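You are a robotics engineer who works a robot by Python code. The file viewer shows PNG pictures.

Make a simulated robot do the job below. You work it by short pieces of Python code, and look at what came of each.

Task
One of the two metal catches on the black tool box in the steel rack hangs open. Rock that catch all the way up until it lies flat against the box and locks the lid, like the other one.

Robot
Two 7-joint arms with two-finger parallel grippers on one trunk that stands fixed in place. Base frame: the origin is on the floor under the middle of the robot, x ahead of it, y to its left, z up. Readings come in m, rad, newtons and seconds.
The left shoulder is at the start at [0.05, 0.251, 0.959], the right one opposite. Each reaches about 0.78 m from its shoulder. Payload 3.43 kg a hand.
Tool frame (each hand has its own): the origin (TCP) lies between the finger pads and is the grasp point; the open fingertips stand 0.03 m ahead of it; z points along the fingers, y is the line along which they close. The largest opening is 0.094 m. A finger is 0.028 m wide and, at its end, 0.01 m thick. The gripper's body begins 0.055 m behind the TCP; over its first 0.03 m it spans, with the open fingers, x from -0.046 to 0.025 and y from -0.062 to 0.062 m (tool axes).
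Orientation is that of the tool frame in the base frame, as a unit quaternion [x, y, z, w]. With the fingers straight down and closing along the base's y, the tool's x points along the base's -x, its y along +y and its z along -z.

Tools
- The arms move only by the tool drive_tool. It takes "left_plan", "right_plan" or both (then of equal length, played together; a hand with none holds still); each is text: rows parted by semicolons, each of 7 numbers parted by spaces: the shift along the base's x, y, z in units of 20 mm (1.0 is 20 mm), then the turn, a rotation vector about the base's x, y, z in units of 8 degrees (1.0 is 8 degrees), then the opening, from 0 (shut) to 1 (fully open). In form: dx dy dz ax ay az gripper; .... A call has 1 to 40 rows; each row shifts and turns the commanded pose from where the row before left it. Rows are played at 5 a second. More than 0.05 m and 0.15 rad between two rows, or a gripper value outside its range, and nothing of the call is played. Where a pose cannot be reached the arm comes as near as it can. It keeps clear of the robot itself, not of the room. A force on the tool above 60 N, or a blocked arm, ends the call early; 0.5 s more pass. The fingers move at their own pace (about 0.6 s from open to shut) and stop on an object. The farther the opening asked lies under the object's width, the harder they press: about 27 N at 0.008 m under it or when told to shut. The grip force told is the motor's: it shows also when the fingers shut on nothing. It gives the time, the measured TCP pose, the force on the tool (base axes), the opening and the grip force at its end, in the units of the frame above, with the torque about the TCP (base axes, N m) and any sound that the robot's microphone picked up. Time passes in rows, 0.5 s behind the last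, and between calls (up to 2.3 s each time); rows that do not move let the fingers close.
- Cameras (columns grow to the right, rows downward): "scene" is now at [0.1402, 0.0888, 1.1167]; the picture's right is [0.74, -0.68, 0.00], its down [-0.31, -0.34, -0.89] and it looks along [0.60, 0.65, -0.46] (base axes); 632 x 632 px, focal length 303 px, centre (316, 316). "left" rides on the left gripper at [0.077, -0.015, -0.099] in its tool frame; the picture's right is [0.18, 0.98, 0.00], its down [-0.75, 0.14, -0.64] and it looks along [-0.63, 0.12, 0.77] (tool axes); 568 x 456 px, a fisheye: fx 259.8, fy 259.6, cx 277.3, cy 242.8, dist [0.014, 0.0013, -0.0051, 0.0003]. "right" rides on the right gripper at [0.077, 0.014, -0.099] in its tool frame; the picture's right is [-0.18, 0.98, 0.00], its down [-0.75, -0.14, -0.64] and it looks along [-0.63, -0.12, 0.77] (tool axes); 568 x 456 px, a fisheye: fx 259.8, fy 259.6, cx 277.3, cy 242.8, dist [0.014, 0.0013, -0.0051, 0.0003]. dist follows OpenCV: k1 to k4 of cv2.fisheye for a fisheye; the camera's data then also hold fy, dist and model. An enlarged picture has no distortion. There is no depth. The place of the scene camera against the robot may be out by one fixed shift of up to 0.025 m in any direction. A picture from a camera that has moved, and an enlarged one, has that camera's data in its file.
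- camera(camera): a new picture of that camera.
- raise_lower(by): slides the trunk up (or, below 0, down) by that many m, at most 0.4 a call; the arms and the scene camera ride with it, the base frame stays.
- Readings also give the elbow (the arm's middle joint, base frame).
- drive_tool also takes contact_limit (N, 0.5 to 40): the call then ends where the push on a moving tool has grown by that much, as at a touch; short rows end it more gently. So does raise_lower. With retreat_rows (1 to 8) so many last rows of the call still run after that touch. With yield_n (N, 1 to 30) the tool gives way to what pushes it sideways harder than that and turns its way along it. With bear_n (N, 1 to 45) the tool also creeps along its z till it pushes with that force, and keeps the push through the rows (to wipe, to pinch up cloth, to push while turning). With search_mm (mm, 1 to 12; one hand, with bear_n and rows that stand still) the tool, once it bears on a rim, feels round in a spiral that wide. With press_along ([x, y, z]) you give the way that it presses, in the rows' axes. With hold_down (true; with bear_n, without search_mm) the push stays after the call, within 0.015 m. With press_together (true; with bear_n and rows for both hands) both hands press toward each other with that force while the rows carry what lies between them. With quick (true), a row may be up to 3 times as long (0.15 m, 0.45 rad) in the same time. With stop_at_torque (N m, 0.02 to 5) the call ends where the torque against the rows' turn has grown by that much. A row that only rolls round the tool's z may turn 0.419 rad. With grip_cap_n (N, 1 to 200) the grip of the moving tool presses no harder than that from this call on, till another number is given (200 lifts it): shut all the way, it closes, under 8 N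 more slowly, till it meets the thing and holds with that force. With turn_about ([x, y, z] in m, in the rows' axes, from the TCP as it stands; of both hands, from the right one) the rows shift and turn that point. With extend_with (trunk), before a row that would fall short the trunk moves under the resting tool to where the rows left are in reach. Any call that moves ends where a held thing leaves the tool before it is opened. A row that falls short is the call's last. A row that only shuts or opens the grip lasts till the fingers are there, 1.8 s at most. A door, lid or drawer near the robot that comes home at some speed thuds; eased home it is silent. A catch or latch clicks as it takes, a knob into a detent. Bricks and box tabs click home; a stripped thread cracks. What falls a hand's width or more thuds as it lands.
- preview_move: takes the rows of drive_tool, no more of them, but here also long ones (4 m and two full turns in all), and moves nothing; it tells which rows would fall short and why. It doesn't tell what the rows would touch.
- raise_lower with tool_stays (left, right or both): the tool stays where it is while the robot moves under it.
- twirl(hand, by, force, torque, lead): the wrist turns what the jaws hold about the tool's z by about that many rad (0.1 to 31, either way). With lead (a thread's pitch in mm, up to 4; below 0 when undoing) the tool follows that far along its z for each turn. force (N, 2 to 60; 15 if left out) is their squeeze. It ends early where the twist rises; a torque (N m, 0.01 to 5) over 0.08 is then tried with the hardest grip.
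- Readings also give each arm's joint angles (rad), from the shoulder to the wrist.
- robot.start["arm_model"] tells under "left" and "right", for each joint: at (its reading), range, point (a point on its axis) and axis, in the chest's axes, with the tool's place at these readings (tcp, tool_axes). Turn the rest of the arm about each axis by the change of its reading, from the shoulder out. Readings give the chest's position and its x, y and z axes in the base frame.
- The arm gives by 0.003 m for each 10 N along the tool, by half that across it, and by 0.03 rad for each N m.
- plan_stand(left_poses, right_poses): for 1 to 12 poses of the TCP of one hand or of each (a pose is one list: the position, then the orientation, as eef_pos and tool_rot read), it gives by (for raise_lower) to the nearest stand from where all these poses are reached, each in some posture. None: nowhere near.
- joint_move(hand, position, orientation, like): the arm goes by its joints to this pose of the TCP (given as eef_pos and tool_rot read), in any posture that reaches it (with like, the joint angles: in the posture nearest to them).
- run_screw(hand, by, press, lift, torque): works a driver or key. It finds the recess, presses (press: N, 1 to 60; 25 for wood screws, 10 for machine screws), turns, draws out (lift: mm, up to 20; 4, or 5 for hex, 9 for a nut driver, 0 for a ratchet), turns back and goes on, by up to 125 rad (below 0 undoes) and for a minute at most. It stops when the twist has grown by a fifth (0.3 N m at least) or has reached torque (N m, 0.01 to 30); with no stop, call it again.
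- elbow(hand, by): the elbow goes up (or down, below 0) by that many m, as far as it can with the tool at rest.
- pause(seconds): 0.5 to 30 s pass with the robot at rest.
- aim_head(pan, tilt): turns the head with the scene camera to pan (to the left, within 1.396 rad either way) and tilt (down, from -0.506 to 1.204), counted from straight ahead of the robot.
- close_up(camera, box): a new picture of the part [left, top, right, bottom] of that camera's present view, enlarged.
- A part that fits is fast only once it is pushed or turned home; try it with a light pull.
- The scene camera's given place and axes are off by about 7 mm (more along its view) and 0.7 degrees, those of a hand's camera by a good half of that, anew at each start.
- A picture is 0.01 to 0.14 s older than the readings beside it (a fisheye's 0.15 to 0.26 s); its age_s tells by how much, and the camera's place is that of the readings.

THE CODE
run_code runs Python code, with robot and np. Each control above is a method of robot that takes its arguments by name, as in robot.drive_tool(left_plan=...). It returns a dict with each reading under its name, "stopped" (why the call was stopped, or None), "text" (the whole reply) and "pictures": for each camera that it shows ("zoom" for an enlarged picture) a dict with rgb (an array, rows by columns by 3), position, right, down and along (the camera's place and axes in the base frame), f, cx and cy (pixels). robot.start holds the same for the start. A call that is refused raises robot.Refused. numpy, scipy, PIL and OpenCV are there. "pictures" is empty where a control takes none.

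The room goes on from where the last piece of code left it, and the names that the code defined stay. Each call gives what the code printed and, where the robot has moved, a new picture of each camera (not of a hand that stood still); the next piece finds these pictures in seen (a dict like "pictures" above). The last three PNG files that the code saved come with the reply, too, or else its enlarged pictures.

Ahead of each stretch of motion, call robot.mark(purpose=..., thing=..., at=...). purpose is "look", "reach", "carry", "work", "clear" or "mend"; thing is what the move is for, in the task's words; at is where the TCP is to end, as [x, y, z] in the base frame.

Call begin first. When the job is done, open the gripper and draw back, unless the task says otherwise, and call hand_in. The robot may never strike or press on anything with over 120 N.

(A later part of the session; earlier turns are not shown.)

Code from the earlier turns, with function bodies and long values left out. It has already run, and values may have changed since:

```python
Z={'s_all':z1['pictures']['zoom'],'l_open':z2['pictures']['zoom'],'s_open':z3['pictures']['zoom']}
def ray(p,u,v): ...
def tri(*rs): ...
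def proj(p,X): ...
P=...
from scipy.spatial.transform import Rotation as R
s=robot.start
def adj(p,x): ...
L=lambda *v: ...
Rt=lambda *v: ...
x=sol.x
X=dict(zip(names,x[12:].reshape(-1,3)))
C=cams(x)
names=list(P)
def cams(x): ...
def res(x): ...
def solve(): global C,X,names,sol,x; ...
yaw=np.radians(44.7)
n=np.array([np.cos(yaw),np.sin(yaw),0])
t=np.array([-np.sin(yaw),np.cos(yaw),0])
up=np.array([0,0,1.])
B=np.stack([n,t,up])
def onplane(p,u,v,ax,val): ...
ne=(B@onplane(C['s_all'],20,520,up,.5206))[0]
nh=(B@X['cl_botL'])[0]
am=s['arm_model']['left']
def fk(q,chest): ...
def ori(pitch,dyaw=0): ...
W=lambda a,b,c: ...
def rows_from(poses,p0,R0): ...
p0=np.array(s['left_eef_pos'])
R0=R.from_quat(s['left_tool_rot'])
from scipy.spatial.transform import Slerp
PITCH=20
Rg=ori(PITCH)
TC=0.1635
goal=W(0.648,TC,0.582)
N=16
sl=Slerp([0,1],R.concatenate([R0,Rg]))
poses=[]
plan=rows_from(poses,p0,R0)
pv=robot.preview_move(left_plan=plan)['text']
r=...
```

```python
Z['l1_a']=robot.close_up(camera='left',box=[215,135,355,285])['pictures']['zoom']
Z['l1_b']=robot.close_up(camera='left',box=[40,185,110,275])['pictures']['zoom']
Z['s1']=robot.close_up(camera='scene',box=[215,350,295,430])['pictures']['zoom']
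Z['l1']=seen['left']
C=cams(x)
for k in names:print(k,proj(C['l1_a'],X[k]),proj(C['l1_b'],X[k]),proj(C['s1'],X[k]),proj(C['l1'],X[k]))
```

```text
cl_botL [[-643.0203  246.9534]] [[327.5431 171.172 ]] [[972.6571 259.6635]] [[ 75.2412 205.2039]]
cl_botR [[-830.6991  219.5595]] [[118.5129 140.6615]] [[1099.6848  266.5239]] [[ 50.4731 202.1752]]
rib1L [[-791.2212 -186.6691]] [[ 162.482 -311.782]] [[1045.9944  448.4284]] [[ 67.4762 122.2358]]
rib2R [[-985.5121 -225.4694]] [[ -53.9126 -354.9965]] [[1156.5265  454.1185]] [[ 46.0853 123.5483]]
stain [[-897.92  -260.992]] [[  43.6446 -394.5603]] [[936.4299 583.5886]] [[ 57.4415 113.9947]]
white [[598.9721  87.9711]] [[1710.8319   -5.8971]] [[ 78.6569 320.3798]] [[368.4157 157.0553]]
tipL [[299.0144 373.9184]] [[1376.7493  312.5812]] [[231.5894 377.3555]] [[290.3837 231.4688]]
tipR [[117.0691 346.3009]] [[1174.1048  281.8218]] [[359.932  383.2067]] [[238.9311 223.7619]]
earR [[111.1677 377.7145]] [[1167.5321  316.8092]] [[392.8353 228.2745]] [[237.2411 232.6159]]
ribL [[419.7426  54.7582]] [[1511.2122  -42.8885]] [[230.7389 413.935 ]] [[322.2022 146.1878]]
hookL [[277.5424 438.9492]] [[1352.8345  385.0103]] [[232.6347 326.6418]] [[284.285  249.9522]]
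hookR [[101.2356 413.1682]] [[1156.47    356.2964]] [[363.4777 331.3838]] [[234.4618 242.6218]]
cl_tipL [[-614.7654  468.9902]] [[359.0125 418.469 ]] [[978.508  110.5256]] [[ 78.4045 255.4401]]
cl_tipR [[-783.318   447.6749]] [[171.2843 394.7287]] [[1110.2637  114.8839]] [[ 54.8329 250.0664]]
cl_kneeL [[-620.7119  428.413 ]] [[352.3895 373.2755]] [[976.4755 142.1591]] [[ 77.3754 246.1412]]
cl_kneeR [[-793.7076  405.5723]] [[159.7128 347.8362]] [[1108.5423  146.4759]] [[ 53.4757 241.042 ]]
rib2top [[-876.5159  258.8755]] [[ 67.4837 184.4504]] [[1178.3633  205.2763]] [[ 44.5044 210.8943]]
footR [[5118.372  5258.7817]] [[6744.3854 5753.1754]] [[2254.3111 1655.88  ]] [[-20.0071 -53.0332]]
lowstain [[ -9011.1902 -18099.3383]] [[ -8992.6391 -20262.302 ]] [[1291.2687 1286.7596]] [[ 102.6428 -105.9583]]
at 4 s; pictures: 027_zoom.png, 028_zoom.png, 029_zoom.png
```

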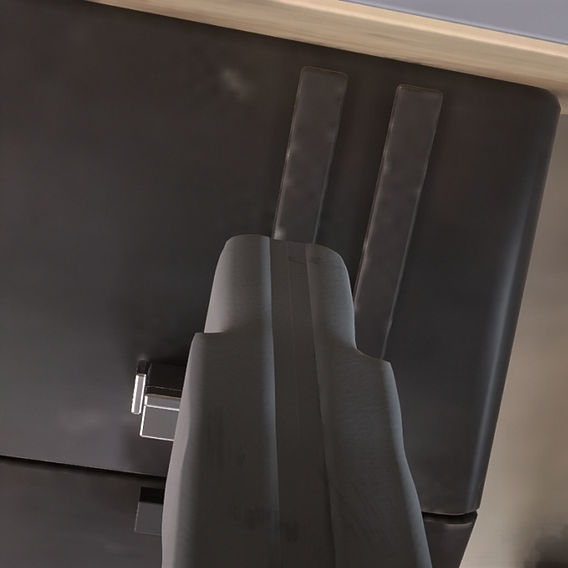

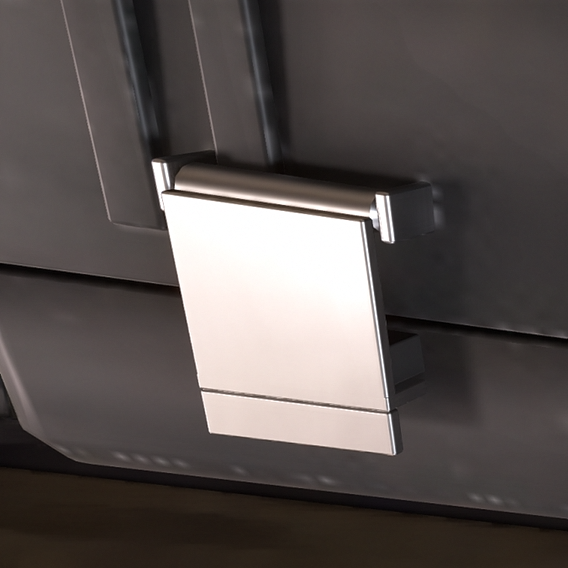

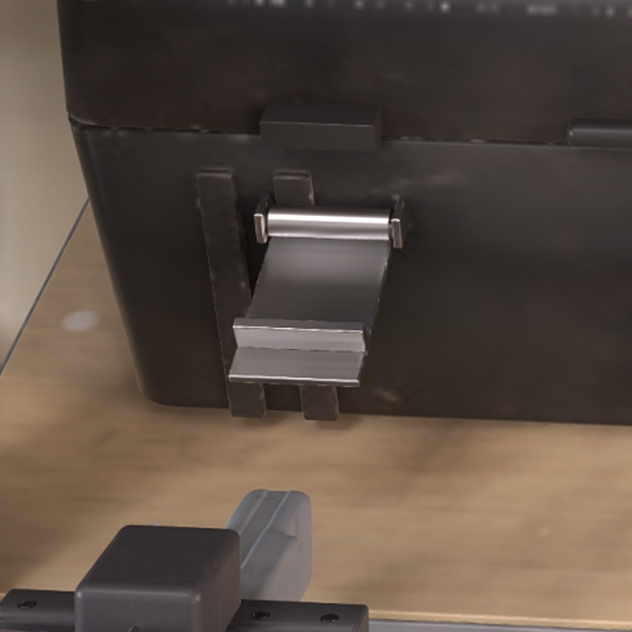

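```python
def adjc(p,x):
    M=np.stack([p['right'],p['down'],p['along']],1)
    return adj(p,np.concatenate([M@x[:3],M@x[3:6]]))
def cams(x): return {k:adjc(v,{'s':x[:6],'l':x[6:12],'r':x[12:18]}[k[0]]) for k,v in Z.items()}
P['cl_botL']+= (('l1_b',362,222),)
P['cl_botR']+= (('l1_b',162,194),)
P['cl_tipL']+= (('l1_b',394,455),)
P['cl_tipR']+= (('l1_b',209,432),)
P['cl_kneeL']+= (('l1_b',388,412),)
P['cl_kneeR']+= (('l1_b',200,389),)
P['rib2top']+= (('l1_b',109,221),)
P['ribL']+= (('l1_a',443,92),)
P['earR']=(('s1',397,219),('l1_a',135,413))
P['earRb']=(('s1',398,248),('l1_a',140,375))
P['keepR']=(('s1',377,151),('l1_a',138,502))
P['keepRt']=(('s1',376,124),('l1_a',134,531))
P['hookR']=(('s1',364,331),('l_open',163,260),('l1_a',140,435))
P['tipR']+=(('l1_a',149,364),)
P.pop('footR')
solve()
for k in names:print(k,B@X[k])
R1=R.from_quat(r['left_tool_rot']).as_matrix();p1=np.array(r['left_eef_pos'])
for sx in (1,-1):
    Xf=p1+R1@np.array([sx*.013,0,.03]);print(B@Xf,proj(C['s1'],Xf),proj(C['l1_a'],Xf))
```

```text
15.961968096717268 [[-0.0125  0.0066  0.0051  0.0048 -0.0156 -0.0066]
 [-0.0026 -0.006  -0.0082 -0.0002 -0.0024 -0.0001]
 [ 0.0012 -0.0009 -0.0012  0.0038  0.0031  0.003 ]]
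cl_botL [0.5642 0.5026 0.618 ] [0.0014 0.0014 0.0012] [0.0002, 0.0007, 0.0005, 0.0004]
cl_botR [0.5916 0.4742 0.618 ] [0.0015 0.0016 0.0012] [0.0002, 0.0006, 0.0007, 0.001]
rib1L [0.5933 0.4918 0.5275] [0.002  0.002  0.0011] [0.0004, 0.0004]
rib2R [0.6189 0.4652 0.5276] [0.0022 0.002  0.0013] [0.0, 0.0]
stain [0.5265 0.4769 0.5249] [0.0021 0.0021 0.0027] [0.0002, 0.0002, 0.0001]
white [0.3821 0.77   0.5249] [0.0019 0.0042 0.0028] [0.0002, 0.0002]
tipL [0.375  0.634  0.5944] [0.0011 0.0018 0.0012] [0.0004, 0.0004]
tipR [0.4039 0.6045 0.5944] [0.001  0.0015 0.001 ] [0.0007, 0.0003, 0.0009]
earR [0.4375 0.6347 0.6225] [0.0015 0.0019 0.0012] [0.0004, 0.0004]
ribL [0.398  0.6887 0.5273] [0.0011 0.0024 0.0009] [0.0006, 0.0006, 0.0002]
hookL [0.3782 0.6351 0.6123] [0.0011 0.0018 0.0012] [0.0005, 0.0005]
hookR [0.4066 0.6069 0.6123] [0.0009 0.0014 0.001 ] [0.0004, 0.0005, 0.0006]
cl_tipL [0.5641 0.5027 0.6749] [0.0014 0.0015 0.0012] [0.0001, 0.0002, 0.0001]
cl_tipR [0.5921 0.4748 0.6749] [0.0015 0.0016 0.0013] [0.0003, 0.0003, 0.0001]
cl_kneeL [0.5637 0.5026 0.6635] [0.0015 0.0015 0.0012] [0.0001, 0.0001, 0.0]
cl_kneeR [0.5918 0.4746 0.6636] [0.0016 0.0016 0.0013] [0.0002, 0.0001, 0.0003]
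rib2top [0.6186 0.4666 0.6314] [0.0017 0.0017 0.0014] [0.0003, 0.0005, 0.0003]
lowstain [0.6572 0.3908 0.1087] [0.0058 0.0035 0.0094] [0.0012, 0.0012]
earRb [0.4371 0.6341 0.6113] [0.0015 0.0019 0.0011] [0.0001, 0.0001]
keepR [0.4345 0.6378 0.6489] [0.0014 0.0018 0.0013] [0.0004, 0.0004]
keepRt [0.4352 0.6386 0.6586] [0.0014 0.0018 0.0013] [0.0006, 0.0006]
[ 0.2209 -0.2235  0.0003] 44.66653573396544
cl_botL [ 0.7546 -0.0397  0.618 ]
cl_botR [ 0.754 -0.079  0.618]
rib1L [ 0.7677 -0.0678  0.5275]
rib2R [ 0.7671 -0.1046  0.5276]
stain [ 0.7097 -0.0314  0.5249]
white [0.8132 0.2786 0.5249]
tipL [0.7125 0.1868 0.5944]
tipR [0.7123 0.1456 0.5944]
earR [0.7574 0.1434 0.6225]
ribL [0.7673 0.2096 0.5273]
hookL [0.7155 0.1854 0.6123]
hookR [0.7159 0.1454 0.6123]
cl_tipL [ 0.7546 -0.0395  0.6749]
cl_tipR [ 0.7549 -0.079   0.6749]
cl_kneeL [ 0.7542 -0.0392  0.6635]
cl_kneeR [ 0.7545 -0.0789  0.6636]
rib2top [ 0.7679 -0.1035  0.6314]
lowstain [ 0.742  -0.1845  0.1087]
earRb [0.7567 0.1433 0.6113]
keepR [0.7575 0.1477 0.6489]
keepRt [0.7585 0.1478 0.6586]
[0.6694 0.1647 0.5609] [[277.239 570.203]] [[285.0873 263.7068]]
[0.6784 0.1648 0.5852] [[276.4823 486.6326]] [[255.4617 387.0861]]
at 4 s; pictures: none, as the robot has not moved
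```

```python
TC=0.1652;H=np.array([0.762,0.617])
off=Rg.apply([-.013,0,.03])
def tcp_for(cn,cz): return W(cn,TC,cz)-off
def corner(r): return B@(np.array(r['left_eef_pos'])+R.from_quat(r['left_tool_rot']).apply([-.013,0,.03]))
cs=[(0.690,0.582),(0.703,0.580),(0.715,0.580),(0.723,0.585)]
for th in (120,108,96,84,72,60,48,38):
    a=np.radians(th);cs.append((H[0]-0.043*np.sin(a),H[1]+0.043*np.cos(a)))
poses=[(tcp_for(*c),Rg,0) for c in cs]
plan=rows_from(poses,goal,Rg)
pv=robot.preview_move(left_plan=plan)['text'];print(pv,np.array(cs))
if 'every row' in pv:
    robot.mark(purpose='work',thing='open metal catch of the black tool box',at=[float(v) for v in poses[-1][0]])
    r=robot.drive_tool(left_plan=plan,contact_limit=10);print(r['text'])
    print(corner(r),B@np.array(r['left_elbow']))
    robot.close_up(camera='scene',box=[215,340,295,420]);robot.close_up(camera='left',box=[205,125,355,295])
```

```text
every row is in reach [[0.69   0.582 ]
 [0.703  0.58  ]
 [0.715  0.58  ]
 [0.723  0.585 ]
 [0.7248 0.5955]
 [0.7211 0.6037]
 [0.7192 0.6125]
 [0.7192 0.6215]
 [0.7211 0.6303]
 [0.7248 0.6385]
 [0.73   0.6458]
 [0.7355 0.6509]]
time_s: 8.6
left_eef_pos: [0.3839, 0.6125, 0.6497]
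left_tool_rot: [-0.314, 0.759, 0.216, 0.528]
left_ft_force: [-0.4, 0.0, 0.0]
left_torque: [0.01, -0.01, -0.01]
left_gripper_width: 0.0
left_gripper_force: 21.5
left_joint angles: [0.321, 1.51, -1.169, 1.794, -0.333, -1.056, 2.306]
left_elbow: [0.0698, 0.5465, 0.9265]
right_eef_pos: [0.3405, 0.0226, 0.8309]
right_tool_rot: [0.0, 1.0, 0.0, 0.0]
right_ft_force: [-0.2, 0.3, -0.8]
right_torque: [0.0, -0.01, -0.01]
right_gripper_width: 0.0939
right_gripper_force: 0.1
right_joint angles: [1.78, 0.117, -1.566, 1.759, -1.36, 1.56, -1.501]
right_elbow: [0.3404, -0.2669, 1.0202]
left joints allow a turn about the tool's z of: [5.236, -0.698]
trunk travel left (down, up): [-0.174, 0.258]
chest position: [0.0003, 0.0011, 0.9581]
chest axes: [[1.0, 0.0, 0.0], [0.0, 1.0, 0.0], [0.0, 0.0, 1.0]]
head pan, tilt: [0.827, 0.482]
[0.7364 0.1654 0.6514] [0.434  0.3394 0.9265]
at 9 s; pictures: scene, left, 032_zoom.png, 033_zoom.png
```

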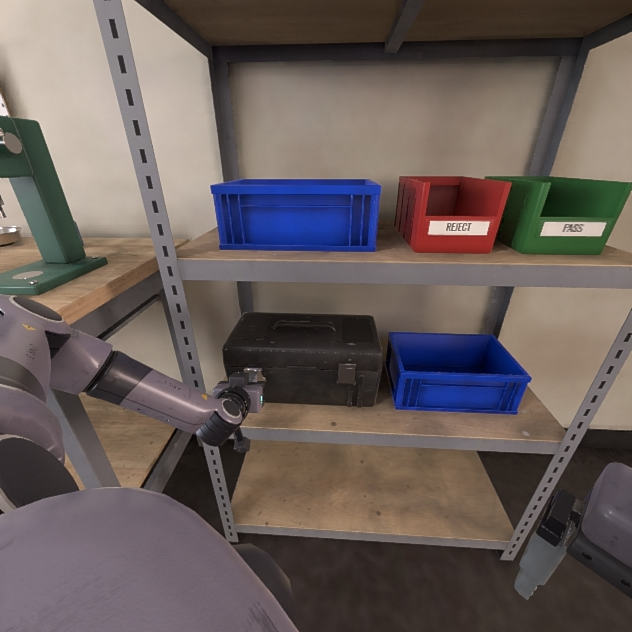

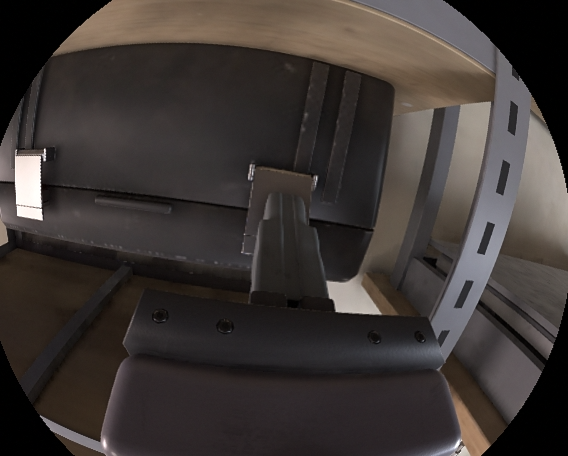

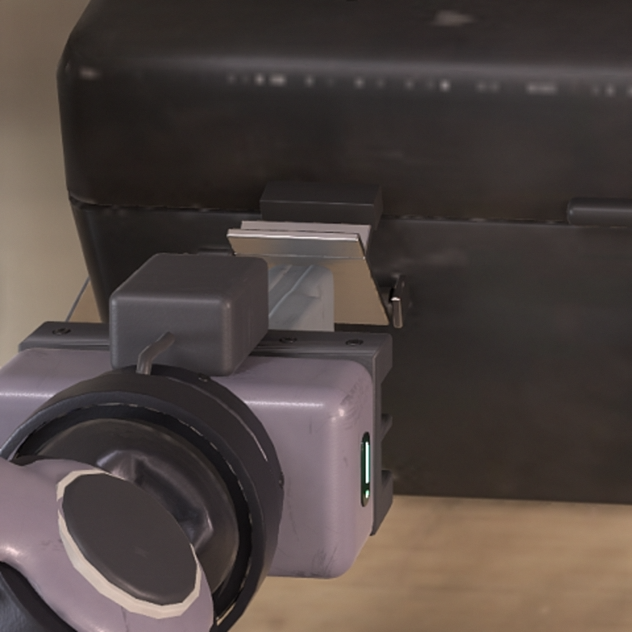

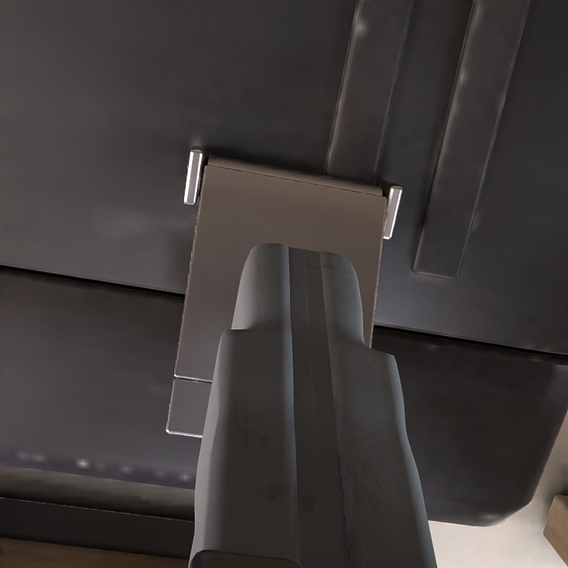

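```python
last=poses[-1][0]
cs=[(0.7405,0.656),(0.745,0.660),(0.7485,0.662),(0.7515,0.663),(0.754,0.6635),(0.756,0.6635),(0.7575,0.6635),(0.759,0.6635)]
poses=[(tcp_for(*c),Rg,0) for c in cs]
plan=rows_from(poses,last,Rg)
robot.mark(purpose='work',thing='open metal catch of the black tool box',at=[float(v) for v in poses[-1][0]])
r=robot.drive_tool(left_plan=plan,contact_limit=16);print(r['text'])
print(corner(r),B@np.array(r['left_ft_force']))
Z['s3']=robot.close_up(camera='scene',box=[215,340,295,420])['pictures']['zoom'];Z['l3']=robot.close_up(camera='left',box=[205,125,355,295])['pictures']['zoom']
```

```text
time_s: 10.7
left_eef_pos: [0.3991, 0.627, 0.6632]
left_tool_rot: [-0.313, 0.758, 0.218, 0.529]
left_ft_force: [-2.6, -1.0, 0.9]
left_torque: [0.01, -0.05, -0.02]
left_gripper_width: 0.0
left_gripper_force: 21.0
left_joint angles: [0.353, 1.517, -1.136, 1.749, -0.291, -0.988, 2.255]
left_elbow: [0.0695, 0.5483, 0.9291]
right_eef_pos: [0.3403, 0.0225, 0.831]
right_tool_rot: [0.0, 1.0, 0.0, 0.0]
right_ft_force: [-0.4, 0.1, -0.5]
right_torque: [-0.02, 0.01, -0.01]
right_gripper_width: 0.0939
right_gripper_force: 0.1
right_joint angles: [1.78, 0.117, -1.566, 1.759, -1.36, 1.56, -1.501]
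right_elbow: [0.3404, -0.2669, 1.0202]
left joints allow a turn about the tool's z of: [5.236, -0.698]
trunk travel left (down, up): [-0.174, 0.258]
chest position: [0.0002, 0.0009, 0.9581]
chest axes: [[1.0, 0.0, 0.0002], [0.0, 1.0, 0.0002], [-0.0002, -0.0002, 1.0]]
head pan, tilt: [0.827, 0.482]
heard: click
[0.7574 0.165  0.665 ] [-2.5515  1.118   0.9   ]
at 11 s; pictures: scene, left, 036_zoom.png, 037_zoom.png
```

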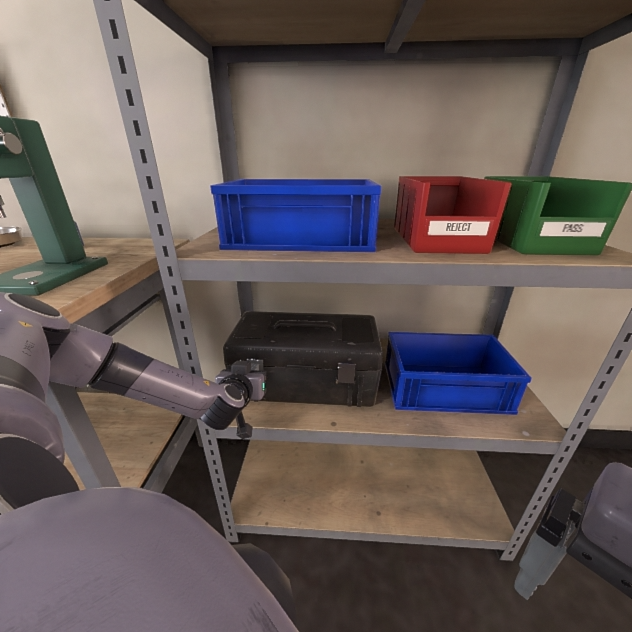

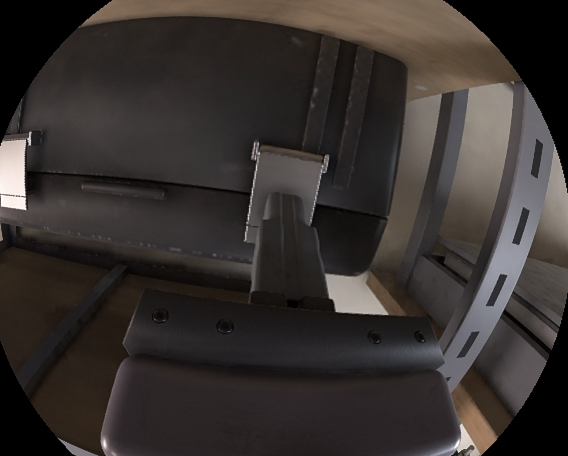

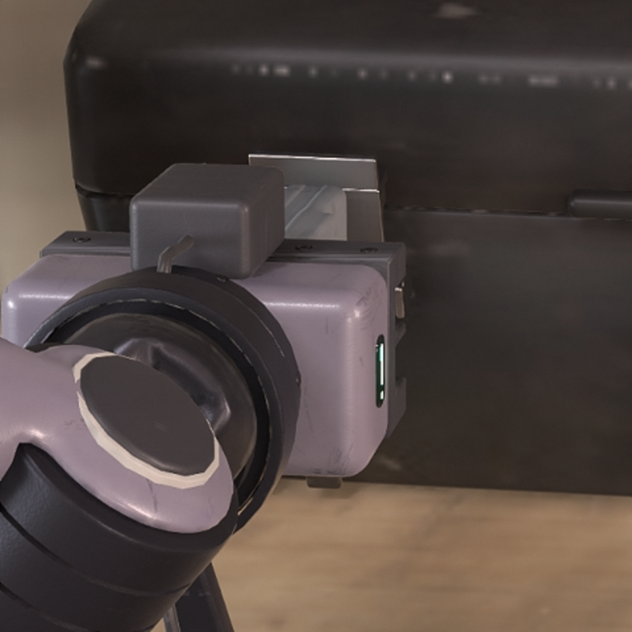

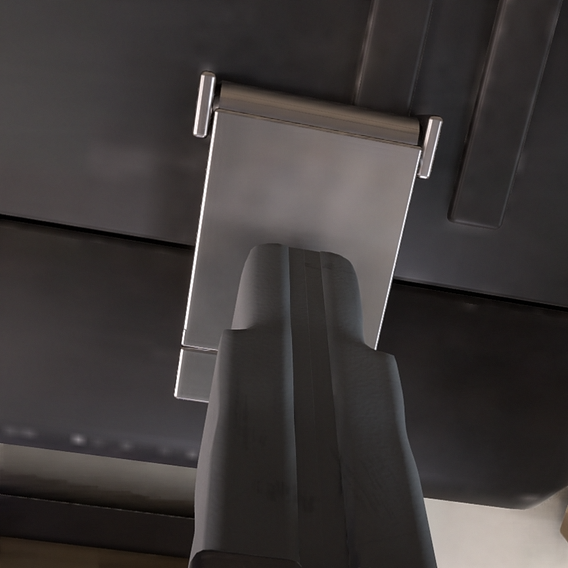

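```python
Z['s3c']=robot.close_up(camera='scene',box=[315,350,385,420])['pictures']['zoom']
C=cams(x)
for k,a,b in (('tipR',(375,160),(175,396)),('kneeR',(378,191),(182,345)),('earT',(399,289),(199,136)),('earB',(401,317),(207,75))):
    Y,e=tri(ray(C['s3'],*a),ray(C['l3'],*b));print(k,B@Y,e)
# plate direction from the vanishing of its two side edges, and the ribs' as reference
def pl(c,a,b):
    v=np.cross(ray(c,*a)[1],ray(c,*b)[1]);return v/np.linalg.norm(v)
def dirn(c,e1,e2):
    d=np.cross(pl(c,*e1),pl(c,*e2));d/=np.linalg.norm(d);d*=np.sign(d[2]);return B@d
print('plate',dirn(C['l3'],((214,113),(182,343)),((422,150),(376,348))))
print('ribs',dirn(C['l3'],((374,2),(354,100)),((560,2),(500,223))))
print('ears',dirn(C['l3'],((203,75),(194,134)),((441,121),(429,176))))
```

```text
tipR [0.7584 0.1458 0.6752] [0.0001, 0.0001]
kneeR [0.7579 0.1457 0.6639] [0.0001, 0.0001]
earT [0.761  0.1431 0.6236] [0.0003, 0.0003]
earB [0.7604 0.1431 0.6127] [0.0002, 0.0002]
plate [0.0336 0.0047 0.9994]
ribs [-0.0123 -0.0085  0.9999]
ears [-0.1093 -0.0128  0.9939]
at 11 s; pictures: 039_zoom.png
```

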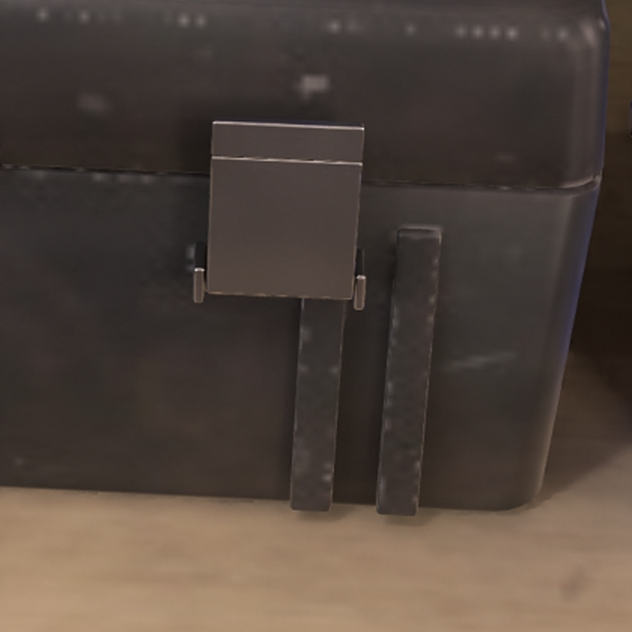

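```python
last=poses[-1][0];end=last-0.14*n
N=8;poses=[]
for i in range(1,N+1):
    u=i/N;e=3*u*u-2*u**3
    poses.append((last+(end-last)*e,Rg,float(np.clip((i-3)/4,0,1))))
plan=rows_from(poses,last,Rg)
pv=robot.preview_move(left_plan=plan)['text'];print(pv)
if 'every row' in pv:
    robot.mark(purpose='clear',thing='metal catch of the black tool box',at=[float(v) for v in end])
    r=robot.drive_tool(left_plan=plan);print(r['text'])
    Z['s4']=robot.close_up(camera='scene',box=[215,340,295,420])['pictures']['zoom']
    Z['s4a']=robot.close_up(camera='scene',box=[210,290,400,440])['pictures']['zoom']
    Z['l4']=robot.close_up(camera='left',box=[225,150,335,260])['pictures']['zoom']
```

```text
every row is in reach
time_s: 12.6
left_eef_pos: [0.2995, 0.5298, 0.661]
left_tool_rot: [-0.312, 0.758, 0.217, 0.53]
left_ft_force: [0.0, 0.4, 0.7]
left_torque: [-0.01, -0.01, -0.01]
left_gripper_width: 0.0937
left_gripper_force: 0.0
left_joint angles: [0.187, 1.597, -1.278, 2.19, -0.447, -1.431, 2.409]
left_elbow: [0.0582, 0.5485, 0.9474]
right_eef_pos: [0.3404, 0.0227, 0.831]
right_tool_rot: [0.0, 1.0, 0.0, 0.0]
right_ft_force: [-0.1, -0.1, 0.2]
right_torque: [0.03, -0.01, 0.02]
right_gripper_width: 0.0939
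right_gripper_force: 0.1
right_joint angles: [1.78, 0.117, -1.566, 1.759, -1.36, 1.56, -1.501]
right_elbow: [0.3404, -0.2669, 1.0202]
left joints allow a turn about the tool's z of: [5.411, -0.524]
trunk travel left (down, up): [-0.174, 0.258]
chest position: [0.0003, 0.0011, 0.9581]
chest axes: [[1.0, 0.0, 0.0], [0.0, 1.0, 0.0], [0.0, 0.0, 1.0]]
head pan, tilt: [0.827, 0.482]
at 13 s; pictures: scene, left, 042_zoom.png, 043_zoom.png, 044_zoom.png
```

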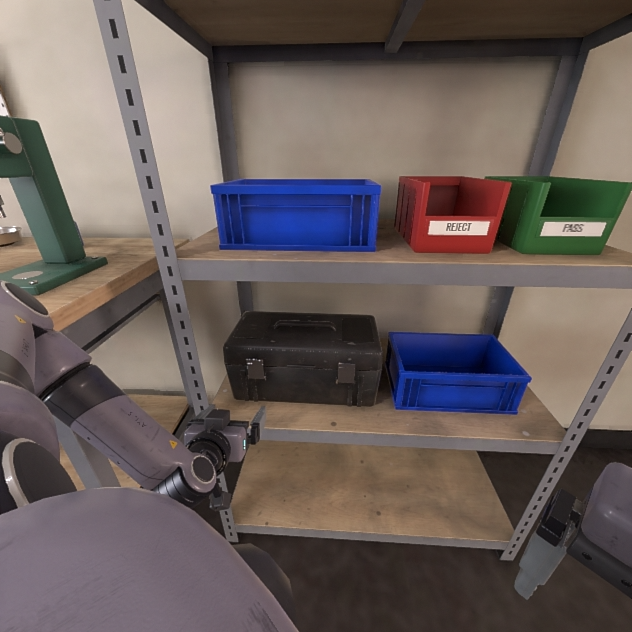

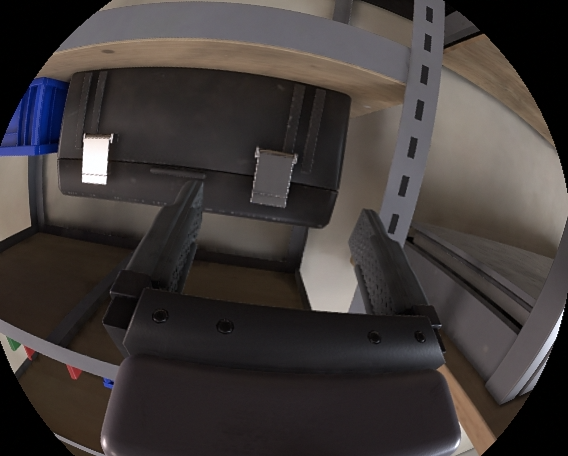

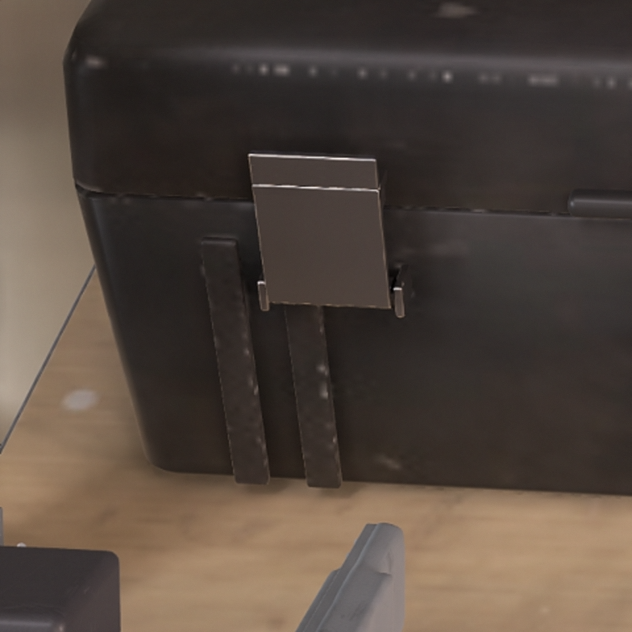

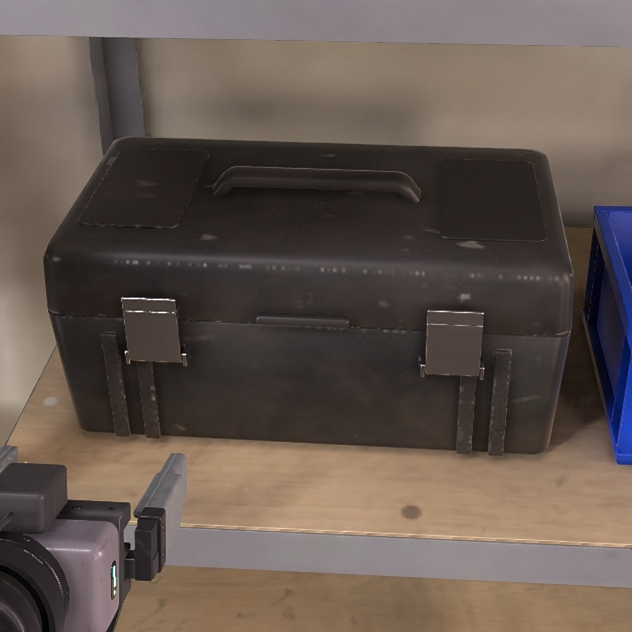

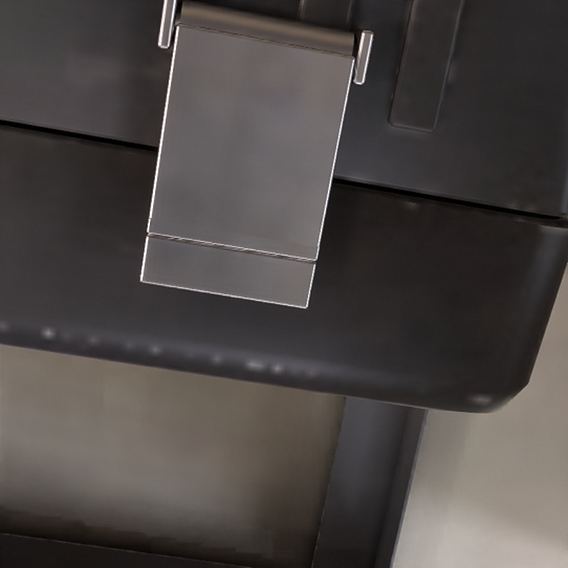

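Request:
hand_in()

```text
Handed in.
```

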